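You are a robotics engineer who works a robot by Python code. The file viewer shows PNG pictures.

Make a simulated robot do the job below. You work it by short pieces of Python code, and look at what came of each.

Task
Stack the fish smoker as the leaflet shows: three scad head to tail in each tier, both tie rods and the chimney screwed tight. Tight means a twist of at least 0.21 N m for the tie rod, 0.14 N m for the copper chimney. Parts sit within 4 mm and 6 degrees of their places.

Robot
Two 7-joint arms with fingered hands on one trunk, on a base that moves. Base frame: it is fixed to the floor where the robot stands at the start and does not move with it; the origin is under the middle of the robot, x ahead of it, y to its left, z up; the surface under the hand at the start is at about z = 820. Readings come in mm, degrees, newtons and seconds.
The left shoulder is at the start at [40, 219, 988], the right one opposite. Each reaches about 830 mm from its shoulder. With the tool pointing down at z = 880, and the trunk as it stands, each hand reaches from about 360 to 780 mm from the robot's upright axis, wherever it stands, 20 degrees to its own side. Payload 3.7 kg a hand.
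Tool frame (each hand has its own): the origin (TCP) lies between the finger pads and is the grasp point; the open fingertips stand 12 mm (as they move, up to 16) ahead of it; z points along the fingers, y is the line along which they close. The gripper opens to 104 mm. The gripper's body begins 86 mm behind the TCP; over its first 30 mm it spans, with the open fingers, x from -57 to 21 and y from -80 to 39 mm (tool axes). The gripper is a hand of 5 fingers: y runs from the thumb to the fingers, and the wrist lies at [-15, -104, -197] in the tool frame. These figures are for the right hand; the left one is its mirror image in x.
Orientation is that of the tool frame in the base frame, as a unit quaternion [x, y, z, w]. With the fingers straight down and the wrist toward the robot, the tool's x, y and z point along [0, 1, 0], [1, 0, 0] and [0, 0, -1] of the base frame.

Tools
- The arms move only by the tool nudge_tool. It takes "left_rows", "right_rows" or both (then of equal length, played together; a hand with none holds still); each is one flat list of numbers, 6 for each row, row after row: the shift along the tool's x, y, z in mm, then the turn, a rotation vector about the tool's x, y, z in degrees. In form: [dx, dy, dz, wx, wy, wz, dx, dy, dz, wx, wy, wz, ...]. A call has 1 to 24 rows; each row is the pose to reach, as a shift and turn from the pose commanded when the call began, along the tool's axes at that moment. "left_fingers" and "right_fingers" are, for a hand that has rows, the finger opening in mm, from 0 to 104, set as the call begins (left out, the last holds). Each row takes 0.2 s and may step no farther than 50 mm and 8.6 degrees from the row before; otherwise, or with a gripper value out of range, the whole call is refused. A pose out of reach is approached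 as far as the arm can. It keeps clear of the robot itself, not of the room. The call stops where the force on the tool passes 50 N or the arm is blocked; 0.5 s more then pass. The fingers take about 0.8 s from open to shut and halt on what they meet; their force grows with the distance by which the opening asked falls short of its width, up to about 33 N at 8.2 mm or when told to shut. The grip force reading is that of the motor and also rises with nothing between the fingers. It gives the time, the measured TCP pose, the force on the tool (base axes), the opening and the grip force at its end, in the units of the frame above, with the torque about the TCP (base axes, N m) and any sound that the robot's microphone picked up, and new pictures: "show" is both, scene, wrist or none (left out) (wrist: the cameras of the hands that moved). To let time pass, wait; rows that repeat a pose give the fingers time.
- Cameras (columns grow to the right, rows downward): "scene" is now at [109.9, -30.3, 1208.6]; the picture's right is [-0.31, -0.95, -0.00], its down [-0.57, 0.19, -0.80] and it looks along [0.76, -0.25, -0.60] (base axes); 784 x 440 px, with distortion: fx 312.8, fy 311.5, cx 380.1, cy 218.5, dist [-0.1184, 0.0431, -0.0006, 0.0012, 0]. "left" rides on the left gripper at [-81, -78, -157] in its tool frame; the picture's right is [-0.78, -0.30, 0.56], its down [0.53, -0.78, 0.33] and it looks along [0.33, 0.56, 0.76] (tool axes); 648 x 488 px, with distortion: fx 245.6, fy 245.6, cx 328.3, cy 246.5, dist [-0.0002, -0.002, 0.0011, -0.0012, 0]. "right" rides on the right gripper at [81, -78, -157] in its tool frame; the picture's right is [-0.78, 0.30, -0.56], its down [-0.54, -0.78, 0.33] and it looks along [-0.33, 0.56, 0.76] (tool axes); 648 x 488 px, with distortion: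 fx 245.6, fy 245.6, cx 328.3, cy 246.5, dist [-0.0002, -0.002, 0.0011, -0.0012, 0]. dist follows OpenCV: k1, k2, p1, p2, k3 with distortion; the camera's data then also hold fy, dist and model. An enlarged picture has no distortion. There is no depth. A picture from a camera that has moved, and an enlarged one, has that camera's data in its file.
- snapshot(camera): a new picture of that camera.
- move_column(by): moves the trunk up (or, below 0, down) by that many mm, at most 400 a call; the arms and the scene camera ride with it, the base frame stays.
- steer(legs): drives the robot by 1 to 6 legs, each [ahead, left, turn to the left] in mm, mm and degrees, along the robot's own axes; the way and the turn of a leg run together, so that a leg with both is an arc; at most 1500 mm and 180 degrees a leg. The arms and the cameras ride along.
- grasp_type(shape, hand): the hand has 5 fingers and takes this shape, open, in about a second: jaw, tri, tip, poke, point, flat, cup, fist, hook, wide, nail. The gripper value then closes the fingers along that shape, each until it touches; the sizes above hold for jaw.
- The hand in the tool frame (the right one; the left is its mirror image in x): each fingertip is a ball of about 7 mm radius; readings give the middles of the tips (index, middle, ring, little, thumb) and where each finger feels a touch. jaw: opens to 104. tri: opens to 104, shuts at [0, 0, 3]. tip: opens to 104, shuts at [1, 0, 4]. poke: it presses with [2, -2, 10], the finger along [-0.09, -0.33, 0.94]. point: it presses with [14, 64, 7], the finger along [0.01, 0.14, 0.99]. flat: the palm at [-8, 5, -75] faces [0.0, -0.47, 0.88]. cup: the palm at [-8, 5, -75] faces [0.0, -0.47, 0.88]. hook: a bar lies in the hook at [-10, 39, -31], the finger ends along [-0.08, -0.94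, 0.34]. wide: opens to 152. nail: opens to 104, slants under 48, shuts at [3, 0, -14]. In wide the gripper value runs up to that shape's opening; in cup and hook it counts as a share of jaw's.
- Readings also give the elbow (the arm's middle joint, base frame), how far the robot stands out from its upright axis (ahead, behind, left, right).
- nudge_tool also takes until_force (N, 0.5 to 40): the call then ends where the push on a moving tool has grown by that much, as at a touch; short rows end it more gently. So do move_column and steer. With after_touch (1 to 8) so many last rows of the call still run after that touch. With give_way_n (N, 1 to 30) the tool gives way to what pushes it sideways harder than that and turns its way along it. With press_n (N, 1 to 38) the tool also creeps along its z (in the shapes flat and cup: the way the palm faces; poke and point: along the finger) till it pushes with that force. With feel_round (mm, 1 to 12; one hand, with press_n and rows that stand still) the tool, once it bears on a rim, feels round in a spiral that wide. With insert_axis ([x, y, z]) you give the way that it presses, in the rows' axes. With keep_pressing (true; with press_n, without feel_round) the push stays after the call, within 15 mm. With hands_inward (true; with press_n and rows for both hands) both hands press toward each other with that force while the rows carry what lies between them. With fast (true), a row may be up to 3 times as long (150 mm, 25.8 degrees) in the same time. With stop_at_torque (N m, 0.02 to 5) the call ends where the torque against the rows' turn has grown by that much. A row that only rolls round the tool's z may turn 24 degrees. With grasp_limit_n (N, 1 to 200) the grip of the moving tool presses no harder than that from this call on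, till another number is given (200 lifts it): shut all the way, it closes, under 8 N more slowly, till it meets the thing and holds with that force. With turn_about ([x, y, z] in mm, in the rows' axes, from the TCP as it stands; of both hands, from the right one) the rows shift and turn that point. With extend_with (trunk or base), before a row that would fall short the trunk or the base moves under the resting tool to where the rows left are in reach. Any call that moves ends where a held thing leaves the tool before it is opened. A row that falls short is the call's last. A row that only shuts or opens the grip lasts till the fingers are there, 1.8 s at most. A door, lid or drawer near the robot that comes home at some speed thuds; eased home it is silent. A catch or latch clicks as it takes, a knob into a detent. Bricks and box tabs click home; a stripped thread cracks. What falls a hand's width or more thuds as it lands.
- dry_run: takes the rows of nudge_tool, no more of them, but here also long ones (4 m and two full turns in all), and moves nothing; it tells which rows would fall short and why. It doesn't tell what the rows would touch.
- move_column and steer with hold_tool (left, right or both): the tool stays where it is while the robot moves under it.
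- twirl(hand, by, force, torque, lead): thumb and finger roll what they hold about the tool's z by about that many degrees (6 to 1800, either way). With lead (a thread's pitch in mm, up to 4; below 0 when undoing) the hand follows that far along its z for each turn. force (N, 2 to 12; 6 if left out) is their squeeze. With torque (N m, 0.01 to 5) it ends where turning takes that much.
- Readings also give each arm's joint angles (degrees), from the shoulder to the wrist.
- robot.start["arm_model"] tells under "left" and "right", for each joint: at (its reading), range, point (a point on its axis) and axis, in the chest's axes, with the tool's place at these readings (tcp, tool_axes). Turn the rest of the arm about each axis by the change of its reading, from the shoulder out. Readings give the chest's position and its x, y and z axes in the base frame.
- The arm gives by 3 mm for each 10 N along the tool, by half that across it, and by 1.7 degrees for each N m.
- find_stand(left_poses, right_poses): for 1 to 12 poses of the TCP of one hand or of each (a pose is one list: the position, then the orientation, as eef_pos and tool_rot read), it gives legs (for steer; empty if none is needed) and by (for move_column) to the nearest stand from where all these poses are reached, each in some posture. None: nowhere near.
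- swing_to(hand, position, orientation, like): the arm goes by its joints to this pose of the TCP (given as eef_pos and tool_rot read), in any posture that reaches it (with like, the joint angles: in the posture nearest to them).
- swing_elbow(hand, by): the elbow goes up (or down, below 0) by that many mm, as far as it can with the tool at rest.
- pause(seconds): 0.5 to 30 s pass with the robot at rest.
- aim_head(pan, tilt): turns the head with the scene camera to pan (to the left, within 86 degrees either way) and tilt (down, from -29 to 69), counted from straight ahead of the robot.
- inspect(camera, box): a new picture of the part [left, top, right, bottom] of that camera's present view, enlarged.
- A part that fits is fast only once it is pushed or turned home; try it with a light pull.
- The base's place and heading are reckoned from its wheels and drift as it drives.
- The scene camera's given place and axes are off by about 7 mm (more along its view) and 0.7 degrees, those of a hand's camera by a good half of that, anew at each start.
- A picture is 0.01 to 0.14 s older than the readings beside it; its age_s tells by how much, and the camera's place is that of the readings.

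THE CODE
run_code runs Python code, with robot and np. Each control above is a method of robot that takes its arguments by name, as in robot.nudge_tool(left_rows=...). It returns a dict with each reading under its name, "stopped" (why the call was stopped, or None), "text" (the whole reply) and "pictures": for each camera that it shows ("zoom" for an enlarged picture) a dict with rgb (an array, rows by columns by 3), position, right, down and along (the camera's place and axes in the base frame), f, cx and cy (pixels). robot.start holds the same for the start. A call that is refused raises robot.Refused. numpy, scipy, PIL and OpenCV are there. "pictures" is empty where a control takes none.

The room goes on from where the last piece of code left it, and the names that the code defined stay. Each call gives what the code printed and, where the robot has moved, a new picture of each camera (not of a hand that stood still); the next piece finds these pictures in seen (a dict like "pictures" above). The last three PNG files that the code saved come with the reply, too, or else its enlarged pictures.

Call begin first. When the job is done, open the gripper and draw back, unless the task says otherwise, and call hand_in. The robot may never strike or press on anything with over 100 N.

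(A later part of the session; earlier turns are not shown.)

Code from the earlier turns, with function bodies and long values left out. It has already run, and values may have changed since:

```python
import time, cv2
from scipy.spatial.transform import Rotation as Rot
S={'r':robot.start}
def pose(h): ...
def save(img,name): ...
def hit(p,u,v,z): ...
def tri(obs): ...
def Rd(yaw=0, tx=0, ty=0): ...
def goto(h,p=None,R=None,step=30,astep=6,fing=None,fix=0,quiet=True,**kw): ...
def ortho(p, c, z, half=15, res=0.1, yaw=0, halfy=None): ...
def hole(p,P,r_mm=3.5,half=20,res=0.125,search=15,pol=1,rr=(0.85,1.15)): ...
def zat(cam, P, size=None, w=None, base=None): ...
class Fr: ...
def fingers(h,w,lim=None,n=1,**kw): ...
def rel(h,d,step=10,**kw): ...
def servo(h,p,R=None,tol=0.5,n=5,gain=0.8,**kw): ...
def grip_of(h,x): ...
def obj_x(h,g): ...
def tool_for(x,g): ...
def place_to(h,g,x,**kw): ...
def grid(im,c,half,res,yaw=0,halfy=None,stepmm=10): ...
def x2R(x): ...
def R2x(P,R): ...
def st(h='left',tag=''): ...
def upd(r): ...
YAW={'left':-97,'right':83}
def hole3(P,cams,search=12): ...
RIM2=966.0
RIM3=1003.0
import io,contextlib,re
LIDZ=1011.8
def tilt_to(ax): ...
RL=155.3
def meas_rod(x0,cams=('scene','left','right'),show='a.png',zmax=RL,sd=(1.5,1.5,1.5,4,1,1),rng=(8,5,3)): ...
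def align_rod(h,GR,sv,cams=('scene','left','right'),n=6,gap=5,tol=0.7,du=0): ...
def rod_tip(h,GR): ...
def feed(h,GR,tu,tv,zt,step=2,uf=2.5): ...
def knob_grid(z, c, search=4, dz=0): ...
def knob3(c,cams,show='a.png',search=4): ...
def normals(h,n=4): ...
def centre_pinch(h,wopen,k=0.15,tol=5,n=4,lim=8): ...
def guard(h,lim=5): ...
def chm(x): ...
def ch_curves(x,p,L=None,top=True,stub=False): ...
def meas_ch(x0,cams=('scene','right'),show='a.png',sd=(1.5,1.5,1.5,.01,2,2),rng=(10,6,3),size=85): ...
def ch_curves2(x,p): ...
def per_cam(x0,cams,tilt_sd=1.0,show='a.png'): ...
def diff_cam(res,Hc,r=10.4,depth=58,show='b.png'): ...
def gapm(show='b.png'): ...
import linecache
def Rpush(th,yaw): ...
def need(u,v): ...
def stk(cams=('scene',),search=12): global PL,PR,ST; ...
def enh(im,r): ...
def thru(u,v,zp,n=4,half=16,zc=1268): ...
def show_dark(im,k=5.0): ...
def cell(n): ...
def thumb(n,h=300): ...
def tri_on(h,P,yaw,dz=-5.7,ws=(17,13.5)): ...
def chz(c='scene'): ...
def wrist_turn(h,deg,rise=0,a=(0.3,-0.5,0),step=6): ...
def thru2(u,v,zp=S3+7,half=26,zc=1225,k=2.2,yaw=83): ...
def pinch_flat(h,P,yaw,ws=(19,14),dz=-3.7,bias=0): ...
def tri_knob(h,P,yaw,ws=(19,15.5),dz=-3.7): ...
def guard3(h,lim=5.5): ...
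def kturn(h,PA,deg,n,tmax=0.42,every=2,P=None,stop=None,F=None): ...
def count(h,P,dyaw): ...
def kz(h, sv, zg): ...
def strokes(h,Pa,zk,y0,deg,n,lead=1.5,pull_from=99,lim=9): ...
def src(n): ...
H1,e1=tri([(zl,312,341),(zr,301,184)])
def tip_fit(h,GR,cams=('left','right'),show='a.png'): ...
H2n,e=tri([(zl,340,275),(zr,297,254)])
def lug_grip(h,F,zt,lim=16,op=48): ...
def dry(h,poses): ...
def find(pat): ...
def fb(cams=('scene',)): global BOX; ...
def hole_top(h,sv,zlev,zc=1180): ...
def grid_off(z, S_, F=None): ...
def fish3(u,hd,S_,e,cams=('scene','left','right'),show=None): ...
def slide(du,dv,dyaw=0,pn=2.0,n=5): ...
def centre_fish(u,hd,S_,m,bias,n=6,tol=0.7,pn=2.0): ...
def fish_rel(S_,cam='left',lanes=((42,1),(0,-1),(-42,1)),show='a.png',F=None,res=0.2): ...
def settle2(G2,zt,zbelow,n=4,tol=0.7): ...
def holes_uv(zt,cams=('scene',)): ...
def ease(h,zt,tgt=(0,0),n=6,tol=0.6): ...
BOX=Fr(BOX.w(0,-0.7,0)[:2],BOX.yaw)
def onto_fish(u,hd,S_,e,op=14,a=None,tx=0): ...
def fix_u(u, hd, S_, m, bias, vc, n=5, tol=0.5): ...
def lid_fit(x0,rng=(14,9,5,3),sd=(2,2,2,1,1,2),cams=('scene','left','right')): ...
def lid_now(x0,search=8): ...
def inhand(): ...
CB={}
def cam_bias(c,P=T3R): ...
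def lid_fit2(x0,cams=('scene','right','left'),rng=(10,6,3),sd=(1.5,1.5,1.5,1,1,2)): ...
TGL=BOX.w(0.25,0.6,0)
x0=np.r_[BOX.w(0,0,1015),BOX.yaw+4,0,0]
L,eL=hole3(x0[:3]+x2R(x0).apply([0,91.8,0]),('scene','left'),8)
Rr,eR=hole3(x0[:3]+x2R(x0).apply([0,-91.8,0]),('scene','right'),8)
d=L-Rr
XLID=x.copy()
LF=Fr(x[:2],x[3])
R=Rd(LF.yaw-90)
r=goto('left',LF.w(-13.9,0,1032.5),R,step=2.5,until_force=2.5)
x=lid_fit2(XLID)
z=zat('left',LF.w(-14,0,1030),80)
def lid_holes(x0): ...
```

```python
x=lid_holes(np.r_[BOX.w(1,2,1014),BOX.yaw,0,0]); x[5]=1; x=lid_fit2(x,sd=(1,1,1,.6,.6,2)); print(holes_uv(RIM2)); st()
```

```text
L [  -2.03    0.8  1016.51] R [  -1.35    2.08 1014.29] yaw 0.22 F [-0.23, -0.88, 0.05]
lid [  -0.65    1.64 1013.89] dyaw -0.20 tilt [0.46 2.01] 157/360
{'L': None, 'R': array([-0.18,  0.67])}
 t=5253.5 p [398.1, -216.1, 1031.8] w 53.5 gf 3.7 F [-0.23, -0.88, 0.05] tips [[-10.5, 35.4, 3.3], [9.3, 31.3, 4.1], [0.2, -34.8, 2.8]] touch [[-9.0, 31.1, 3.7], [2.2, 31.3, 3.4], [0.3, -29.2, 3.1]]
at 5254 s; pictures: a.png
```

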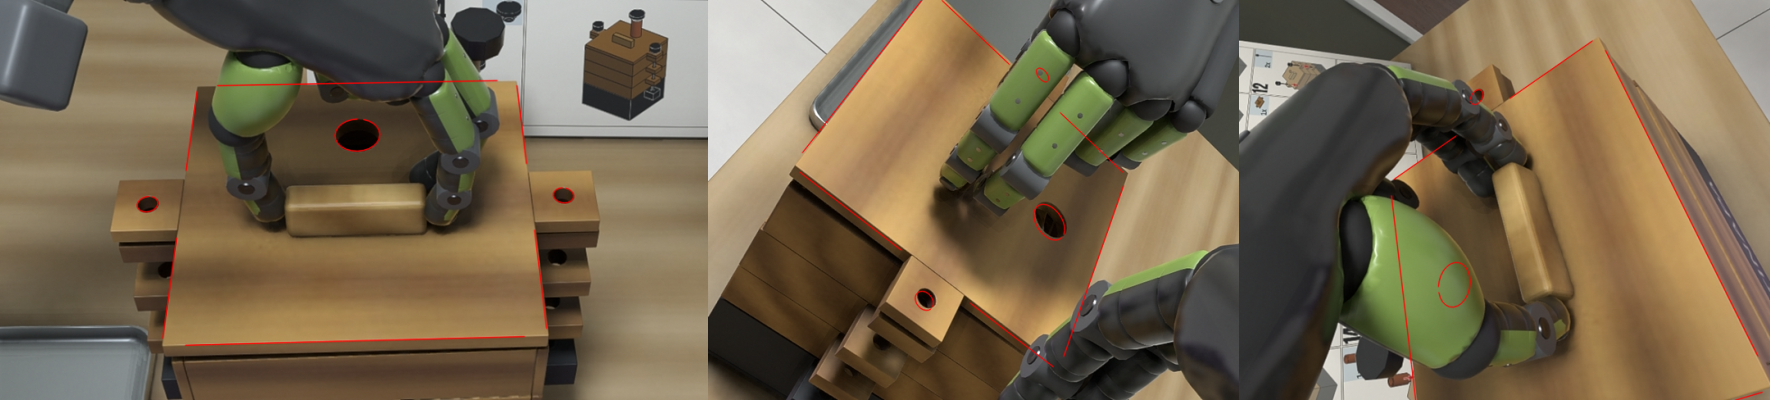

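```python
for k in range(6):
    e=BOX.l(TGL)[:2]-BOX.l(x[:3])[:2]; d=BOX.R.apply([np.clip(e[0]+0.3,-.7,.7),np.clip(e[1],-.6,.6),-0.2])
    rel('left',d,step=0.3); upd(robot.pause(seconds=0.5)); x=lid_fit2(x,sd=(1.5,1.5,1.5,.6,1,2)); print(S['r']['left_mean force'],BOX.l(pose('left')[0]))
    if x[2]<1012.6 and abs(x[5])<0.7: break
x=lid_holes(x); print(holes_uv(RIM2))
z1=zat('scene',BOX.w(-75,0,RIM3),60); z2=zat('right',BOX.w(0,-77,RIM3),110); save(np.hstack([z1['rgb'][:436],z2['rgb'][:436]]),'b.png')
```

```text
lid [  -1.39    2.   1014.53] dyaw -0.32 tilt [-0.08  1.92] 148/360
[-0.28, -1.65, 0.5] [ -12.81    3.24 1031.1 ]
lid [   0.05    1.49 1014.3 ] dyaw -0.70 tilt [-0.41  1.63] 139/360
[-0.02, 0.13, 0.51] [ -11.36    1.67 1030.9 ]
lid [   0.35    1.66 1014.24] dyaw -0.62 tilt [-0.47  1.78] 136/360
[-0.24, -0.22, 0.25] [ -10.95    1.61 1031.4 ]
lid [   0.94    0.55 1013.54] dyaw -0.45 tilt [-0.65  1.24] 151/360
[-0.13, -0.11, -0.44] [ -11.57   -0.26 1031.4 ]
lid [   1.06    0.81 1011.97] dyaw -0.72 tilt [-0.51  0.64] 146/360
[-0.19, 0.38, -0.03] [ -10.43    0.36 1031.1 ]
L [   1.12   -0.37 1013.1 ] R [  -0.42    0.91 1012.58] yaw -0.49 F [-0.19, 0.38, -0.03]
{'L': array([-0.66,  0.87]), 'R': None}
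at 5263 s; pictures: scene, a.png, b.png
```

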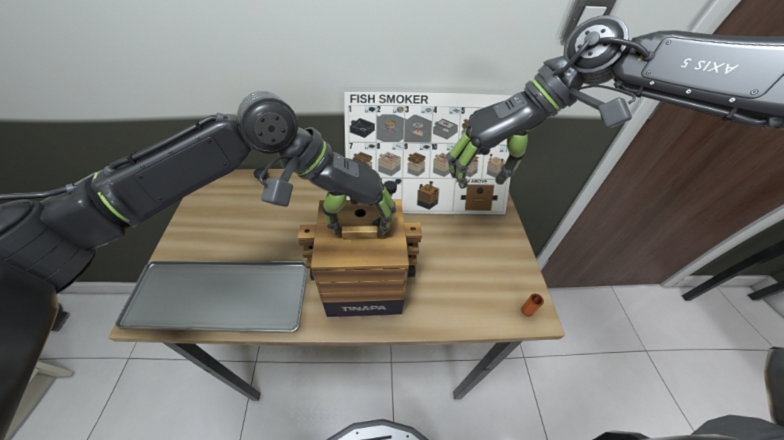

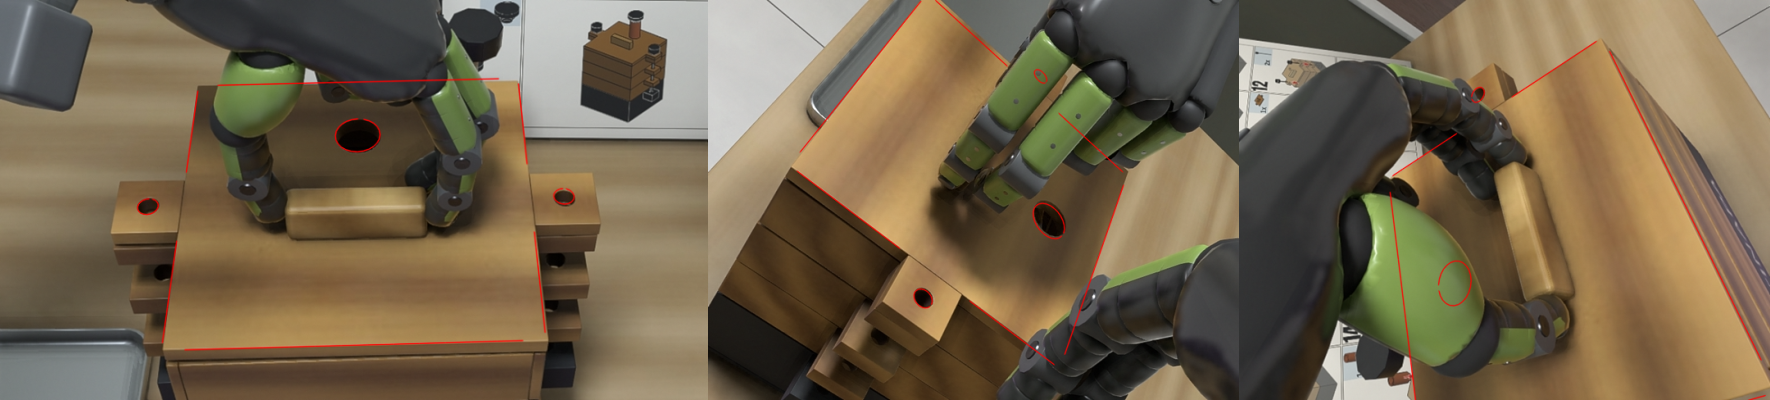

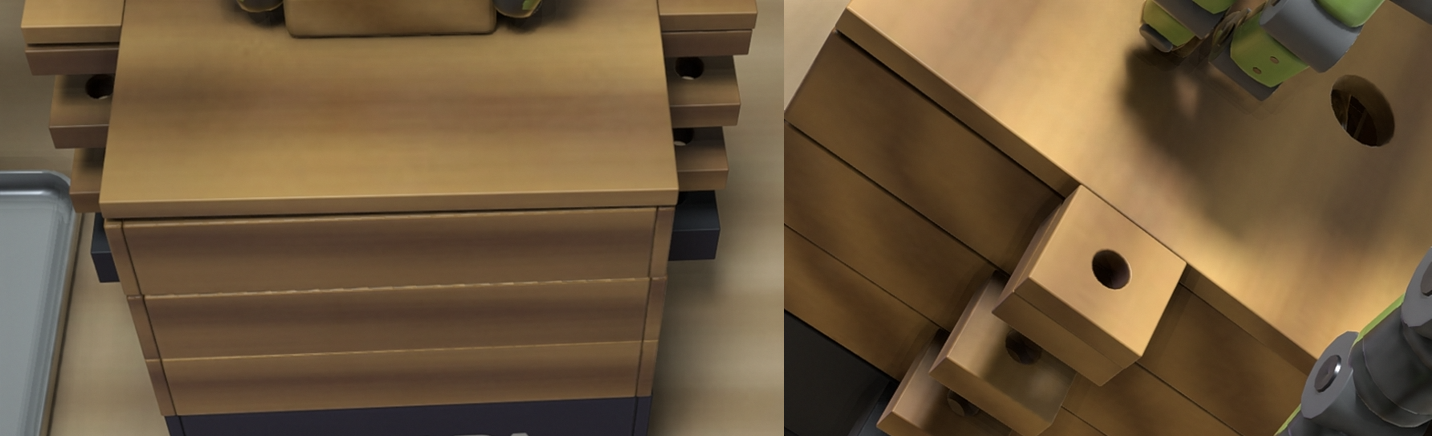

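```python
p,R=pose('left'); goto('left',p+BOX.R.apply([-0.5,-0.1,-1.6]),Rot.from_euler('z',0.4,degrees=True)*R,step=0.4,astep=0.2); upd(robot.pause(seconds=0.5)); x=lid_holes(np.r_[x[:2],1011.5,x[3],0,0])
upd(robot.nudge_tool(left_rows=[0.]*6*2,left_fingers=63,grasp_limit_n=200)); fingers('left',78)
rel('left',[0,0,25],step=5,until_force=3); rel('left',[0,0,40],step=12); goto('left',BOX.w(20,170,1105),Rd(-80),fing=46); upd(robot.pause(seconds=0.5))
x=lid_holes(x); x=lid_fit2(x); print(holes_uv(1011.2),holes_uv(RIM2)); XLID=x.copy()
goto('right',[400,-470,1130],Rd(83))
a=hole_top('left',1,1011.2,zc=1262); goto('left',BOX.w(20,170,1120),Rd(-80))
b=hole_top('right',-1,1011.2,zc=1262); goto('right',BOX.w(10,-190,1110),Rd(BOX.yaw+90))
save(np.hstack([a,b]),'b.png'); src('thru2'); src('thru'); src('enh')
```

```text
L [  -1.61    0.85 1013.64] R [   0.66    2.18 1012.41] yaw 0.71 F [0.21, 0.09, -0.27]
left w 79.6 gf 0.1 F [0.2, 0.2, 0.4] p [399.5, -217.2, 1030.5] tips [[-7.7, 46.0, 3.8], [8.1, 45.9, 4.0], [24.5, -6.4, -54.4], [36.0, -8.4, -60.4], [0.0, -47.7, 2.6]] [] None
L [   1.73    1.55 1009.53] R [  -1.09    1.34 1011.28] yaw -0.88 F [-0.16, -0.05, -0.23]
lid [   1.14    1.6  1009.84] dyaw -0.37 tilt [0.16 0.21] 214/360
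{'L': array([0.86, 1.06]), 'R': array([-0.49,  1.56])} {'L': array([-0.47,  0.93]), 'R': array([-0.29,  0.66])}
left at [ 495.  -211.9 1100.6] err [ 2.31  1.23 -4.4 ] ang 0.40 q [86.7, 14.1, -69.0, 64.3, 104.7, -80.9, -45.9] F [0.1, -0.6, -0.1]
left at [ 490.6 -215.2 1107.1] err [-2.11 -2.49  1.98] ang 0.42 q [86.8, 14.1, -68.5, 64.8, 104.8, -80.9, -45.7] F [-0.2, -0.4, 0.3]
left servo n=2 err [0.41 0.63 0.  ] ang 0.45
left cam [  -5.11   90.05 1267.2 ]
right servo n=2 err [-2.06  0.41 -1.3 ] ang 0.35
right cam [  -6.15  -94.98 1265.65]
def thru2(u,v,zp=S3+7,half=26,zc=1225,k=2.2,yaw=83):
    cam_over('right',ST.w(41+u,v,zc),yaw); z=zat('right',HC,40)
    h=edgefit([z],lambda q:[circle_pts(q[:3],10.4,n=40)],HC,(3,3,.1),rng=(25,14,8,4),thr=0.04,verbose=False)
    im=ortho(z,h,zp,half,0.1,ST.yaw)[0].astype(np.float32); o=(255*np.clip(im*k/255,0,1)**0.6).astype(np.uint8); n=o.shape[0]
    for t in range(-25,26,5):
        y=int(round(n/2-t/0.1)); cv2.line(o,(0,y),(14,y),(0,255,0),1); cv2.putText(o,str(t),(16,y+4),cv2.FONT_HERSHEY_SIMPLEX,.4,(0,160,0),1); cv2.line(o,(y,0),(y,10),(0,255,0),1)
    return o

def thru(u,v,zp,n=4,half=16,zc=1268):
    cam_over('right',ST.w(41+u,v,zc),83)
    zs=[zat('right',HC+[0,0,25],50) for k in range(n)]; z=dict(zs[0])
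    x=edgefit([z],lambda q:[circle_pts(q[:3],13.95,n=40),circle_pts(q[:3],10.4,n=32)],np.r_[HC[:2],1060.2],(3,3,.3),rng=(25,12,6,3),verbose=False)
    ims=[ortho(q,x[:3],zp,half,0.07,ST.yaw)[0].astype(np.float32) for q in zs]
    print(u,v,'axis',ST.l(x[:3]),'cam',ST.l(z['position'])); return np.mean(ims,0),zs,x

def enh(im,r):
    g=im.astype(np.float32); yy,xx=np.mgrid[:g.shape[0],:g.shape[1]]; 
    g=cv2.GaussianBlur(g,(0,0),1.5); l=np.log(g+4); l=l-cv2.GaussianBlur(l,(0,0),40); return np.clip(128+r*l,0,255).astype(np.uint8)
at 5291 s; pictures: scene, right, left, a.png, b.png
```

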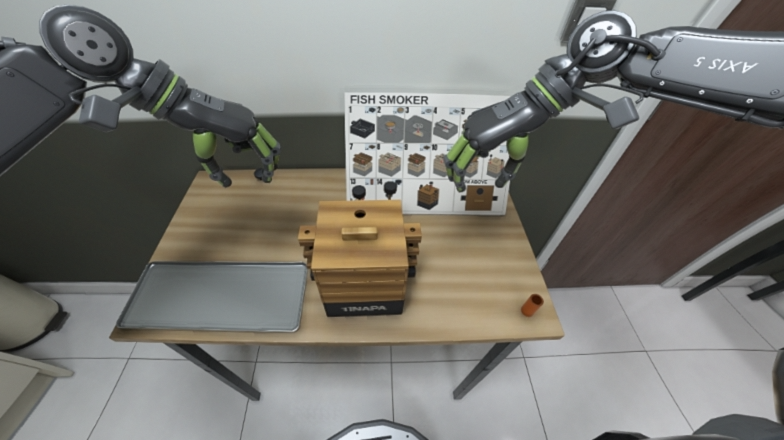

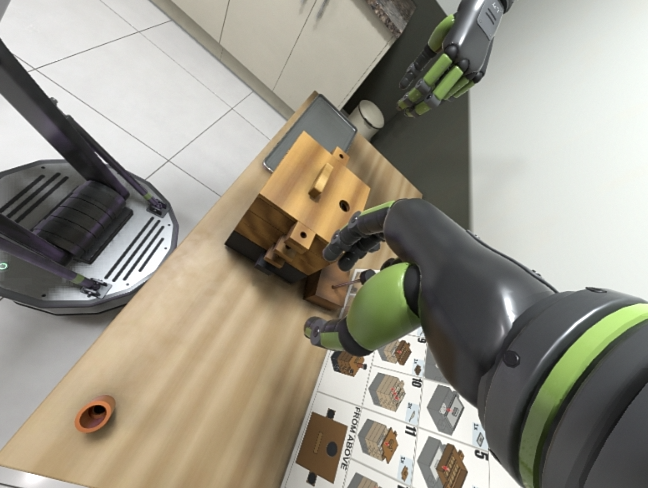

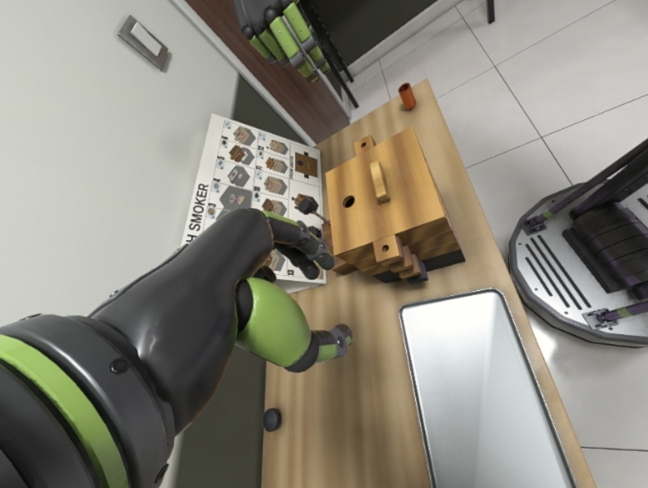

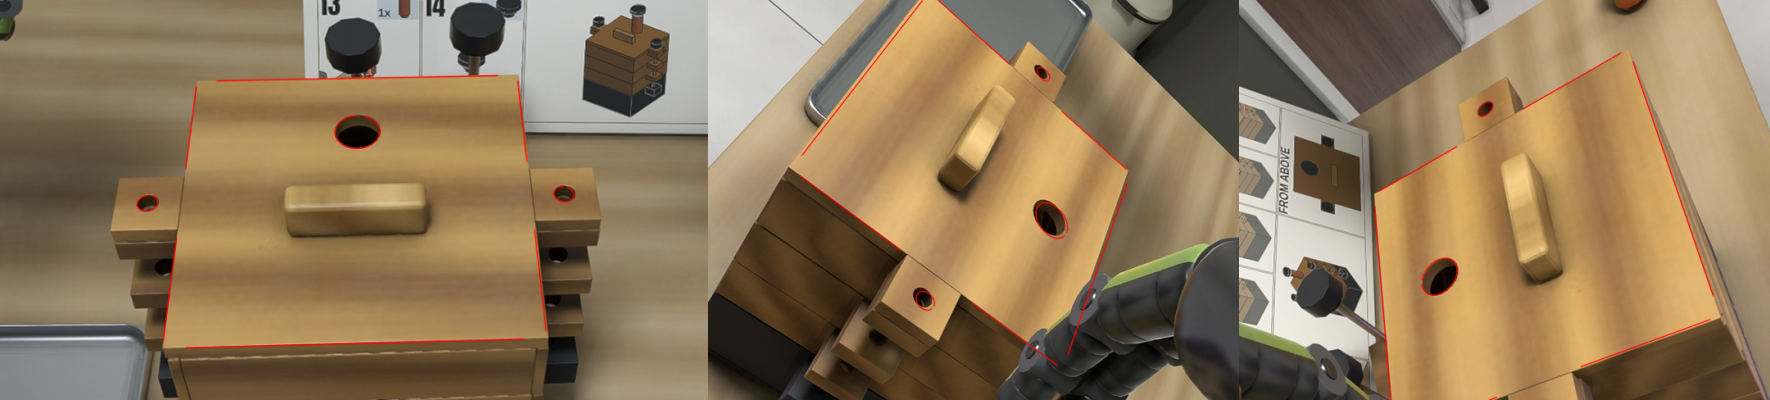

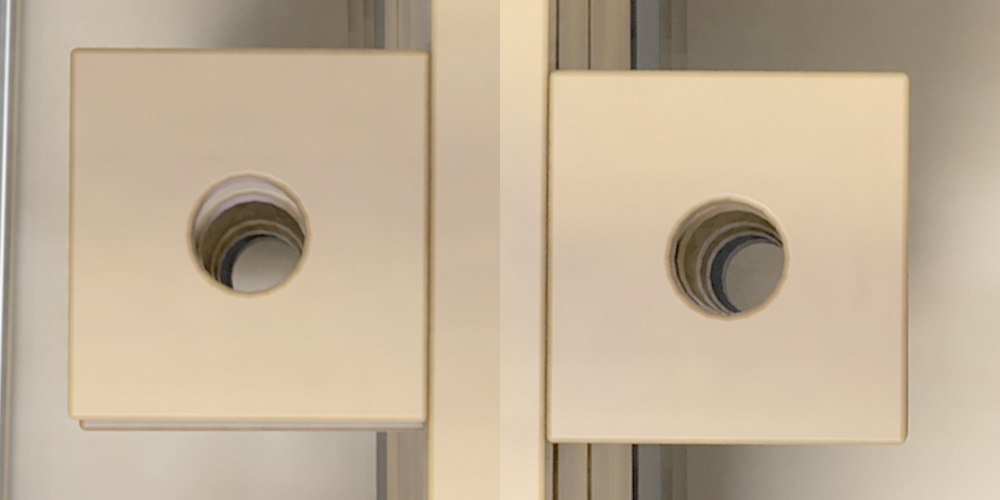

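```python
print(find(r'thru2\('))
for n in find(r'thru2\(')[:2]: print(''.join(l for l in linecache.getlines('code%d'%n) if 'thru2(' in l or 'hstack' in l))
ST=Fr(BOX.w(-1.0,0.2,0)[:2],BOX.yaw); HC=BOX.w(40.3,0.8,1011.2)
goto('left',BOX.w(0,200,1120),Rd(-80))
TH0=[thru2(u,0) for u in (-45,0,45)]; save(np.hstack(TH0),'a.png')
```

```text
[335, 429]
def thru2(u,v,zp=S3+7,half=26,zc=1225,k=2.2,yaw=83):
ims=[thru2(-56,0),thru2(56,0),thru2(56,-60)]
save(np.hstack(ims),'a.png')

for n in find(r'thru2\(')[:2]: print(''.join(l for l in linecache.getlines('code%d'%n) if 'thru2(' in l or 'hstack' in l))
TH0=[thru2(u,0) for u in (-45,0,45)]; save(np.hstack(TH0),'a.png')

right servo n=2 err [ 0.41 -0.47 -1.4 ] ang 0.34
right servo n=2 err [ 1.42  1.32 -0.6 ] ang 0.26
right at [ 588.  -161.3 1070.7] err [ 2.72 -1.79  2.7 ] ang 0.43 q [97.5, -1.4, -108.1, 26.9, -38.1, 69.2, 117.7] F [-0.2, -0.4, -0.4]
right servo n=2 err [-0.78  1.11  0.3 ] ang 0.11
at 5305 s; pictures: scene, right, left, a.png
```

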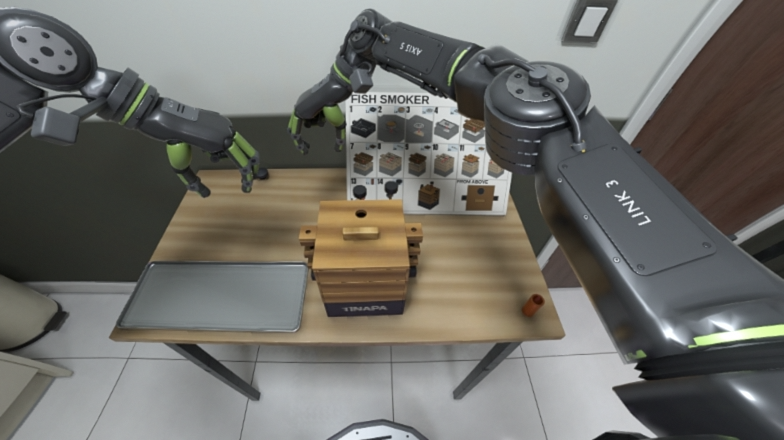

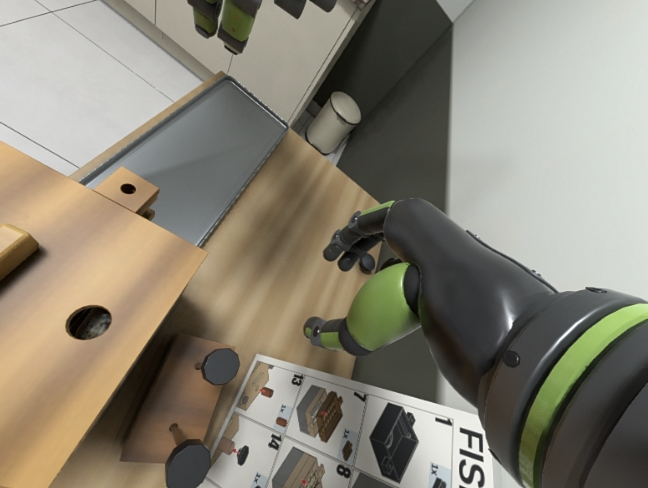

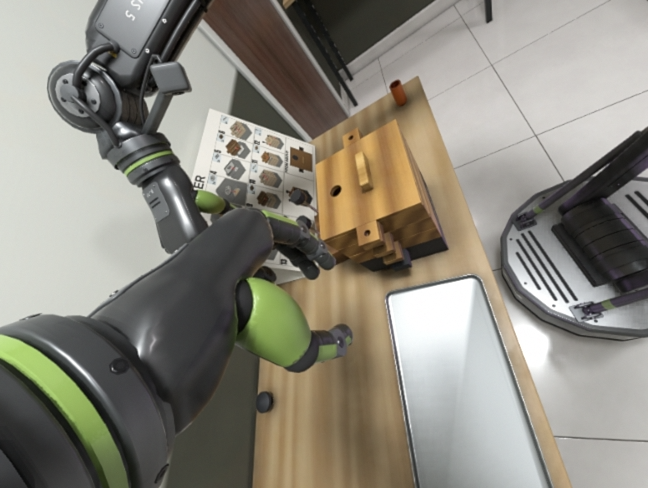

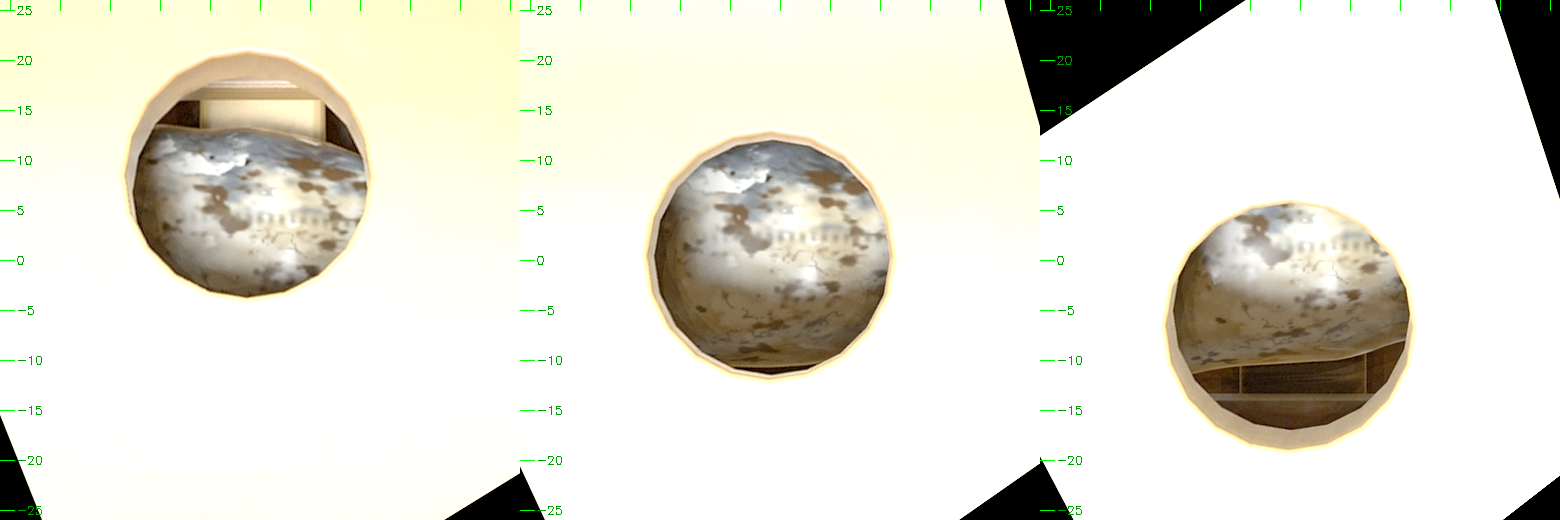

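```python
goto('right',[520,-250,1120],Rd(83)); goto('right',BOX.w(70,-190,1090),Rd(60)); YAW['right']=60
goto('left',[545,-200,1085],Rd(-38),fing=46); YAW['left']=-38; upd(robot.pause(seconds=0.5))
K1,ph1,own=knob3(np.array([546,-230,981.]),('scene','left','right'),show='a.png',search=6); print(K1)
K2,ph2,own2=knob3(np.array([548,-292,981.]),('scene','left','right'),show='b.png',search=6); print(K2)
```

```text
right at [ 517.9 -252.4 1119.8] err [-2.1 -2.4 -0.2] ang 0.23 q [110.3, 26.1, -110.3, 69.9, -41.0, 60.3, 128.6] F [0.5, 0.0, -0.7]
   scene [135.89   4.85 981.  ] ph 21.0 s 0.77
   left [137.33   3.94 981.  ] ph 18.0 s 0.97
   right [135.1    5.23 981.  ] ph 16.5 s 0.83
knob [135.77   4.57 981.56] [0.4 1.4 1. ]
[ 546.33 -227.55  981.56]
   scene [146.12 -62.18 981.  ] ph 6.0 s 0.81
   left [147.73 -63.23 981.  ] ph 6.0 s 1.11
   right [145.93 -61.74 981.  ] ph 6.0 s 0.82
knob [146.22 -62.37 981.61] [0.6 1.2 0.7]
[ 550.36 -295.18  981.61]
at 5314 s; pictures: scene, right, left, a.png, b.png
```

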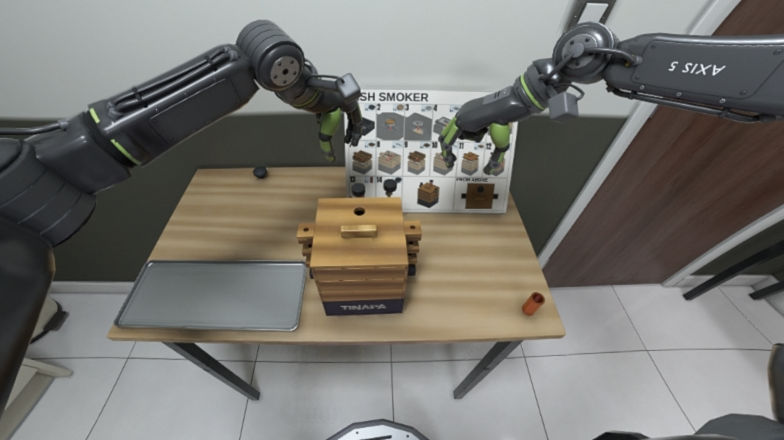

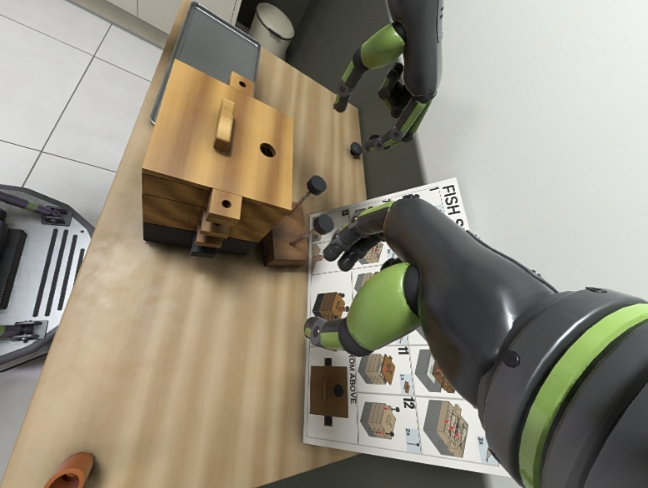

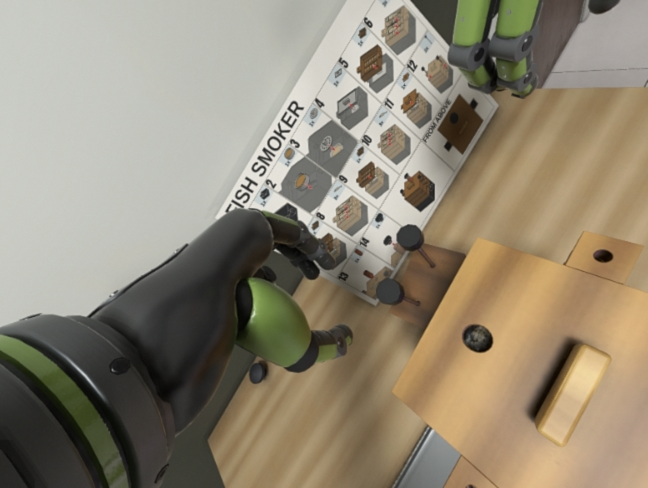

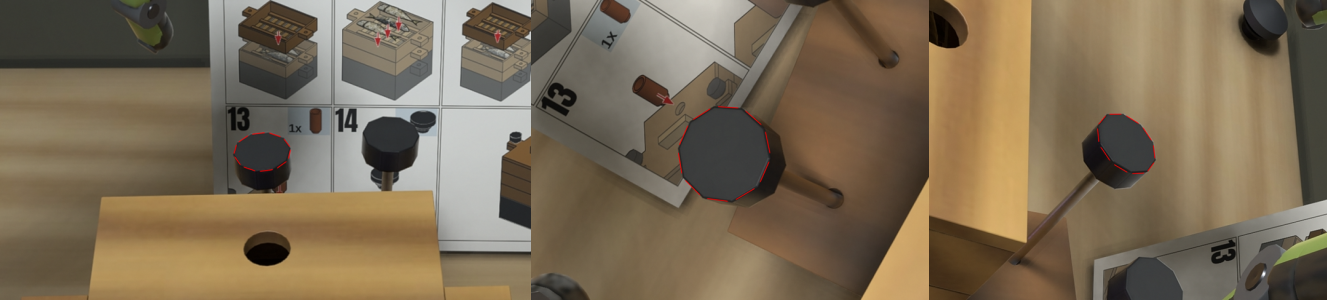

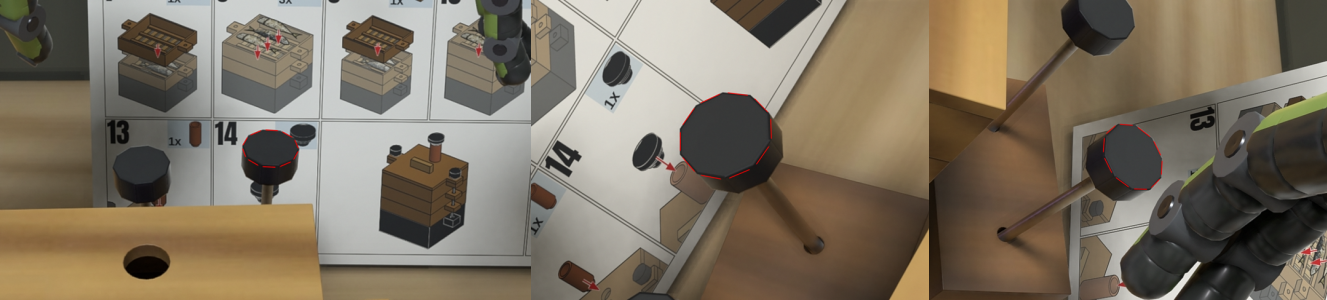

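```python
def pick_rod(h,K,H,yaw,ph):
    sx=0.4 if h=='right' else -0.4; ax=(K-H)/np.linalg.norm(K-H); R=tilt_to(ax)*Rd(yaw); c=K-R.apply([sx,0,0])
    goto(h,c+ax*60,R,fing=44,step=15); goto(h,c+ax*24,R,step=8,until_force=3)
    with contextlib.redirect_stdout(io.StringIO()): servo(h,c+ax*17,R,tol=0.8,n=4,until_force=3)
    upd(robot.pause(seconds=0.5)); X,ph,s=knob_grid(zat(h,K,55),K,5); print('own',X-K,ph,s); K=(K+X)/2; c=K-R.apply([sx,0,0])
    r=goto(h,c+ax*2,R,step=3,until_force=2.5); assert not r['stopped']
    servo(h,c-ax*3.2,R,tol=0.7,n=6,until_force=2.5)
    upd(robot.nudge_tool(**{h+'_rows':[0.]*6*4,h+'_fingers':0},grasp_limit_n=6)); guard3(h)
    upd(robot.nudge_tool(**{h+'_rows':[0.]*6*3,h+'_fingers':18.5},grasp_limit_n=200)); guard3(h)
    G=grip_of(h,R2x(K,tilt_to(ax)*Rot.from_euler('z',ph,degrees=True)))
    r=rel(h,ax*12,step=1.5,until_force=3.5); assert not r['stopped']
    r=rel(h,ax*55,step=3,until_force=3.5); st(h); assert not r['stopped']
    p,R=pose(h); goto(h,[p[0],p[1],1192],R,step=15); YAW[h]=yaw; return G
GR=pick_rod('left',K1,H1,-36,18)
x=obj_x('left',GR); place_to('left',GR,[*BOX.w(0,110,1195),x[3]-9,0,0],step=14,astep=3); YAW['left']=-45
goto('right',BOX.w(-20,-150,1150),Rd(83)); YAW['right']=83; upd(robot.aim_head(pan=0,tilt=42)); upd(robot.pause(seconds=0.5))
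x=meas_rod(obj_x('left',GR),sd=(2,2,2,4,1.5,1.5),rng=(12,8,5,3)); GR=grip_of('left',x); print(GR[0])
```

```text
own [ 0.62 -0.28  0.  ] 16.5 1.0045524
left at [ 544.8 -227.7  980.2] err [-2.21 -0.1   2.09] ang 0.48 q [79.8, 15.9, -83.3, 76.4, 64.8, -57.0, 28.5] F [0.2, 0.8, -0.9]
left servo n=5 err [-1.41  0.18  0.56] ang 0.16
  F tool [-0.4  0.7  0.4] Tz -0.01 [ 545.5 -227.4  978.8] w 23.1 gf 4.7 [[-9.7, 16.9], [9.0, 17.2], [0.3, -22.6]] [True, True, True]
  F tool [-0.2  0.6  0.1] Tz 0.00 [ 545.4 -227.4  978.9] w 20.5 gf 8.2 [[-8.0, 16.4], [8.5, 16.2], [0.1, -20.9]] [True, True, True]
 t=5338.7 p [548.0, -224.8, 1043.6] w 21.5 gf 8.5 F [-0.6, -0.2, -0.8] tips [[-8.0, 16.4, 4.8], [7.9, 15.2, 3.0], [0.0, -22.5, 3.1]] touch [[-6.9, 11.8, 3.9], [6.9, 11.8, 3.6], [-0.6, -15.5, 3.3]] 
left at [ 549.4 -225.1 1195.8] err [ 1.4 -0.3  3.8] ang 0.00 q [99.1, 12.3, -72.2, 68.3, 79.8, -75.6, 21.4] F [-0.4, 0.5, -0.3]
left at [ 418.2 -108.7 1190. ] err [-1.92  0.39 -2.33] ang 0.35 q [96.7, 41.3, -67.4, 108.6, 88.7, -79.8, 24.4] F [0.6, 0.5, 0.2]
fit [ 416.57 -107.7  1192.95    7.52   -0.12   -1.17] inl 177/237
top [  -4.83  111.49 1192.95] tip [  -1.66  111.89 1037.69] lean u,v [-1.17 -0.15]
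[-0.38 -1.36 -1.95]
at 5348 s; pictures: scene, right, left, a.png
```

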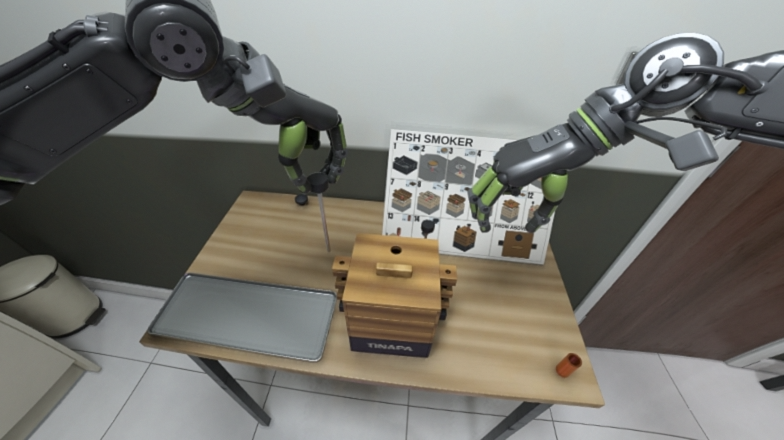

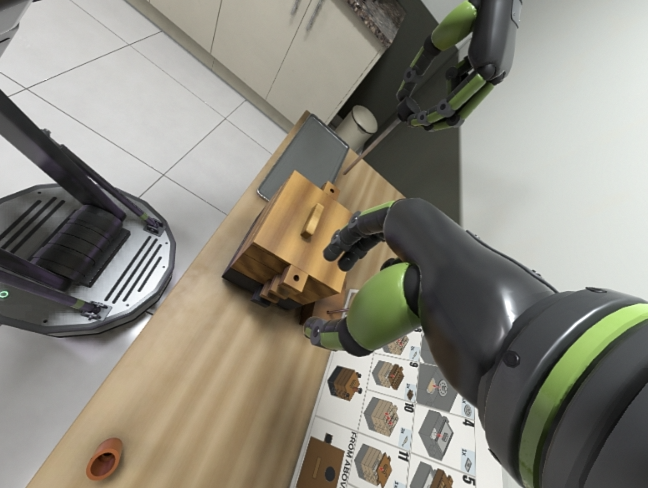

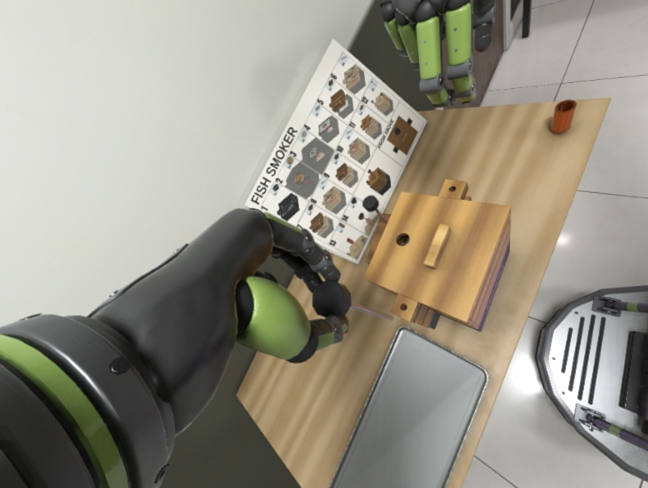

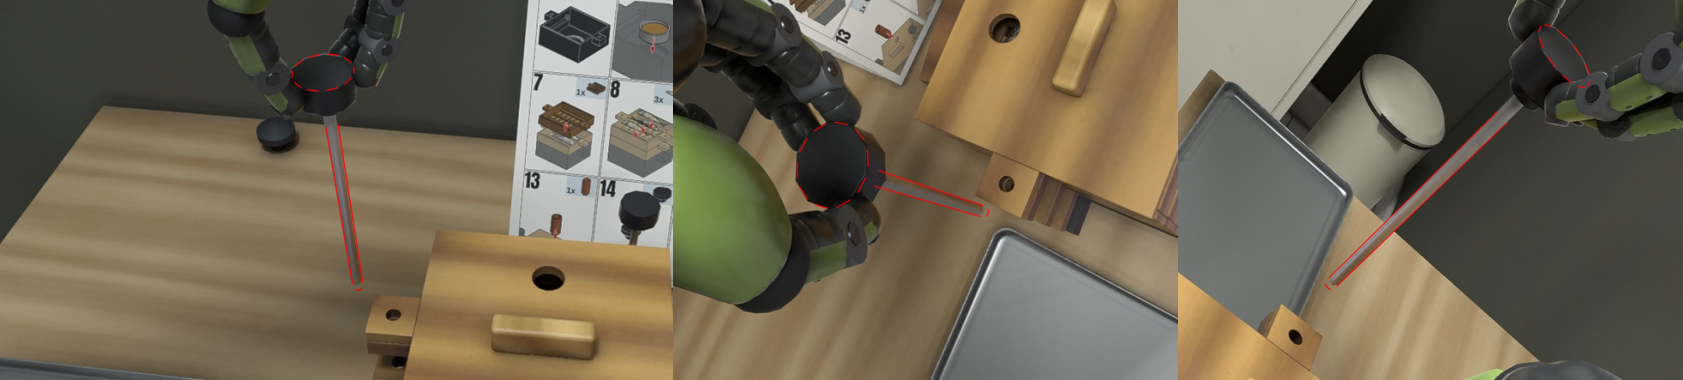

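```python
place_to('left',GR,[*BOX.w(0.6,92.4,LIDZ+9+RL),x[3],0,0],step=6,astep=1,until_force=2.5); upd(robot.pause(seconds=0.5))
GR,x,Hh=align_rod('left',GR,1,du=-0.5,n=8)
zs=[zat(c,Hh,45) for c in ('scene','left','right')]; save(np.hstack([cv2.resize(z['rgb'],None,fx=300/z['rgb'].shape[0],fy=300/z['rgb'].shape[0]) for z in zs]),'a.png')
h0=BOX.l(Hh); t0=rod_tip('left',GR); print(h0,t0)
r=feed('left',GR,h0[0]-0.7,h0[1]-0.4,992,step=1.2)
for zt,stp in ((950,2),(915,2),(886,1.5),(871,0.8)):
    if r['stopped']: break
    r=feed('left',GR,h0[0]-1.0,h0[1]-0.7,zt,step=stp)
zs=[zat(c,BOX.w(0,92,980),140) for c in ('scene','left')]; save(np.hstack([z['rgb'][:436] for z in zs]),'b.png')
```

```text
fit [ 421.09 -126.67 1175.42    5.96    0.14   -0.91] inl 185/237
top [   1.48   93.04 1175.42] tip [   3.84   93.91 1020.14] lean u,v [-0.87 -0.32]
0 hole [   1.24   93.29 1010.66] [0.27, 0.24, 0.34] move [-3.1  -0.62 -4.48]
fit [ 419.98 -126.02 1171.14    5.98   -0.27    0.49] inl 190/237
top [   0.31   93.59 1171.14] tip [  -0.83   92.62 1015.85] lean u,v [0.42 0.36]
1 hole [   1.42   93.59 1010.46] [0.26, 0.26] move [ 1.76  0.97 -0.39]
fit [ 421.43 -127.63 1171.36    6.07    0.61   -0.34] inl 161/237
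top [   1.91   92.12 1171.36] tip [   2.47   93.92 1016.07] lean u,v [-0.21 -0.66]
2 hole [   1.43   92.73 1011.08] [0.93, 1.0, 0.19] move [-1.54 -1.19  0.01]
fit [ 421.11 -126.44 1170.91    5.78    0.53    0.02] inl 152/237
top [   1.48   93.27 1170.91] tip [   1.16   94.67 1015.61] lean u,v [ 0.12 -0.52]
3 hole [   1.29   92.9  1011.11] [0.7, 0.66, 0.25] move [-0.37 -1.77  0.5 ]
fit [ 420.69 -126.43 1171.29    5.11    0.02   -0.02] inl 159/237
top [   1.06   93.25 1171.29] tip [   1.11   93.3  1015.99] lean u,v [-0.02 -0.02]
4 hole [   1.56   93.65 1010.23] [0.27, 0.27] move [-0.05  0.34 -0.76]
[   1.56   93.65 1010.23] [   1.11   93.3  1015.99]
 t=5362.0 p [420.6, -127.0, 1145.8] w 22.0 gf 10.2 F [0.25, 0.3, -0.51] tips [[-9.1, 17.0, 3.7], [8.6, 16.5, 3.2], [-0.7, -21.2, 3.6]] touch [[-6.7, 11.3, 3.3], [6.9, 12.1, 2.3], [0.1, -15.8, 3.3]] 
tip [  0.36  92.73 993.49] T [-0.03, 0.01, -0.03]
 t=5367.6 p [421.3, -126.5, 1104.2] w 22.0 gf 10.3 F [0.13, 0.38, 0.02] tips [[-7.9, 15.9, 4.4], [8.6, 16.5, 3.2], [0.6, -21.6, 3.1]] touch [[-7.2, 12.3, 3.2], [7.4, 12.0, 3.0], [-0.1, -15.5, 2.8]] 
tip [  1.15  93.02 951.89] T [-0.04, 0.01, -0.01]
 t=5372.6 p [421.6, -126.3, 1064.8] w 22.0 gf 10.0 F [0.03, -0.2, -0.31] tips [[-7.9, 15.9, 4.4], [8.6, 16.5, 3.2], [0.6, -21.6, 3.1]] touch [[-6.9, 11.8, 3.9], [7.5, 11.6, 2.7], [-0.7, -16.7, 2.6]] 
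tip [  1.43  93.25 912.49] T [0.0, 0.02, 0.02]
 t=5377.6 p [419.6, -126.5, 1037.8] w 21.5 gf 8.5 F [0.08, -0.07, -0.36] tips [[-9.2, 15.8, 3.8], [8.6, 16.5, 3.2], [0.6, -21.6, 3.1]] touch [[-8.0, 12.1, 3.3], [6.9, 11.8, 3.1], [0.3, -16.4, 2.6]] 
tip [ -0.54  92.86 885.49] T [-0.01, 0.0, -0.01]
STOP stopped in row 12 (left hand): the force on the tool changed by as much as was asked; the commanded pose now lies on the row's line, as far along as the tool got
 t=5380.9 p [419.3, -127.0, 1031.5] w 20.8 gf 11.2 F [0.51, -2.55, -2.49] tips [[-10.5, 17.6, 5.6], [8.6, 16.5, 3.2], [-1.1, -20.2, 2.5]] touch [[-8.4, 13.4, 3.8], [7.4, 11.9, 3.1], [-1.1, -14.6, 2.7]] 
tip [ -0.79  92.33 879.19] T [-0.04, -0.03, 0.07]
at 5381 s; pictures: scene, left, a.png, b.png
```

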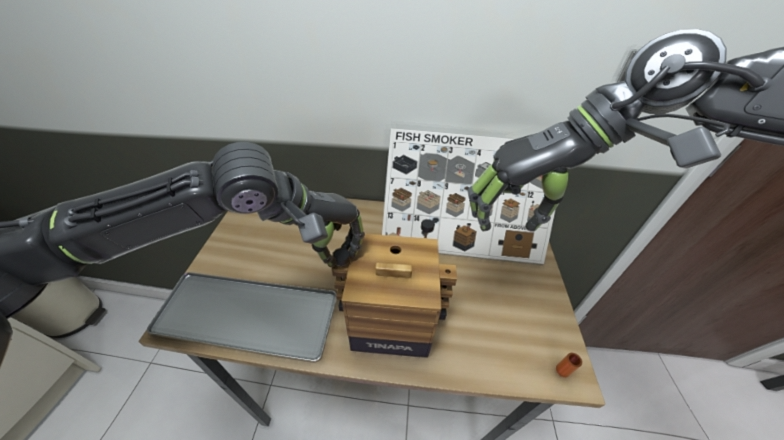

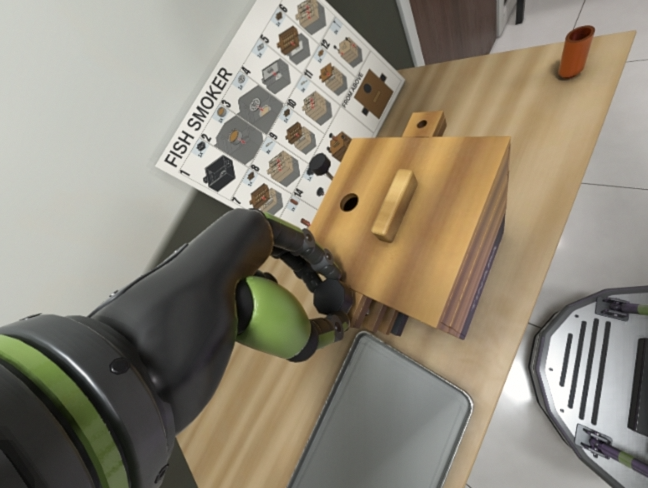

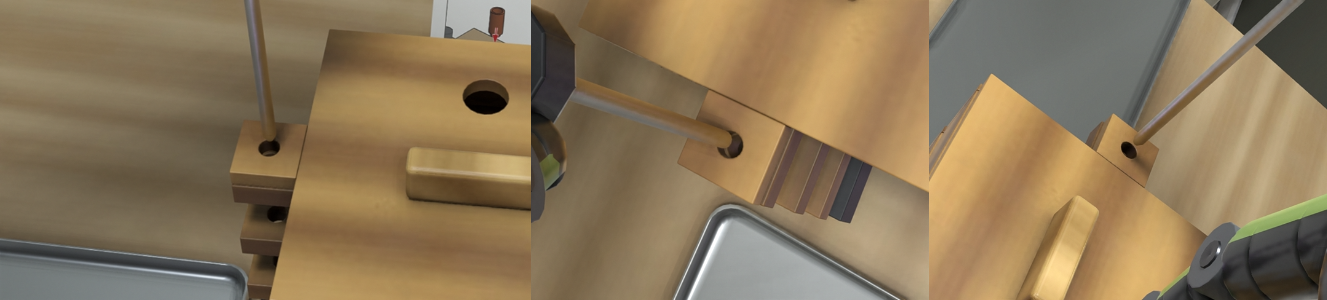

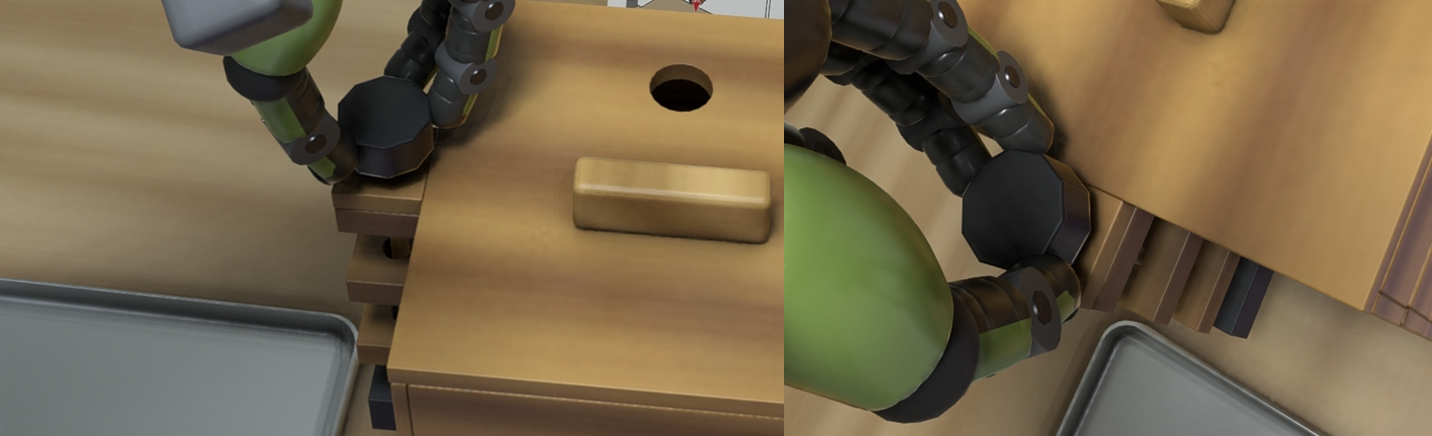

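```python
fingers('left',44,lim=200); rel('left',[0,0,25],step=5,until_force=3); goto('left',BOX.w(-10,170,1120),Rd(-80),step=15); YAW['left']=-80
print('left knob z',kz('left',1,1034.5))
goto('right',[500,-330,1120],Rd(72)); YAW['right']=72
GR2=pick_rod('right',K2,H2n,60+0,6)
x=obj_x('right',GR2); place_to('right',GR2,[*BOX.w(0,-112,1195),x[3]+20,0,0],step=14,astep=3); YAW['right']=80
goto('left',BOX.w(-20,150,1150),Rd(-97)); YAW['left']=-97; upd(robot.aim_head(pan=-14,tilt=42)); upd(robot.pause(seconds=0.5))
x=meas_rod(obj_x('right',GR2),sd=(2,2,2,4,1.5,1.5),rng=(12,8,5,3)); GR2=grip_of('right',x); print(GR2[0])
```

```text
left w 45.2 gf 0.1 F [-0.3, 0.2, -0.6] p [419.8, -125.1, 1032.3] tips [[-8.8, 28.5, 3.4], [9.8, 29.4, 2.9], [24.7, -7.8, -57.4], [36.3, -8.1, -62.0], [0.0, -30.0, 3.7]] [] None
left knob z (np.float64(1034.1709301273922), np.float32(0.91004187))
own [0.77 2.73 0.  ] 6.0 1.0395867
right servo n=2 err [-0.35 -0.12  0.2 ] ang 0.09
  F tool [-0.1  0.1 -0.2] Tz 0.00 [ 550.7 -292.9  978.8] w 23.9 gf 5.6 [[9.0, 17.3], [-8.0, 19.0], [1.1, -20.9]] [True, True, True]
  F tool [ 0.6 -0.  -0.4] Tz 0.01 [ 550.6 -293.2  978.9] w 21.3 gf 11.3 [[8.4, 15.4], [-8.9, 18.2], [-0.3, -20.5]] [True, True, True]
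 t=5410.9 p [554.1, -297.3, 1043.5] w 21.9 gf 14.3 F [-0.3, -0.7, -0.5] tips [[8.8, 15.5, 3.1], [-9.1, 17.7, 3.0], [-0.3, -20.5, 3.0]] touch [[5.7, 11.6, 3.4], [-8.1, 12.9, 2.8], [-1.8, -15.0, 3.0]] 
fit [ 401.56 -330.21 1193.44   26.53    0.54    0.58] inl 148/237
top [   1.45 -111.43 1193.44] tip [  -0.67 -111.04 1038.15] lean u,v [ 0.78 -0.15]
[-1.76 -1.02 -1.74]
at 5420 s; pictures: scene, right, left, a.png
```

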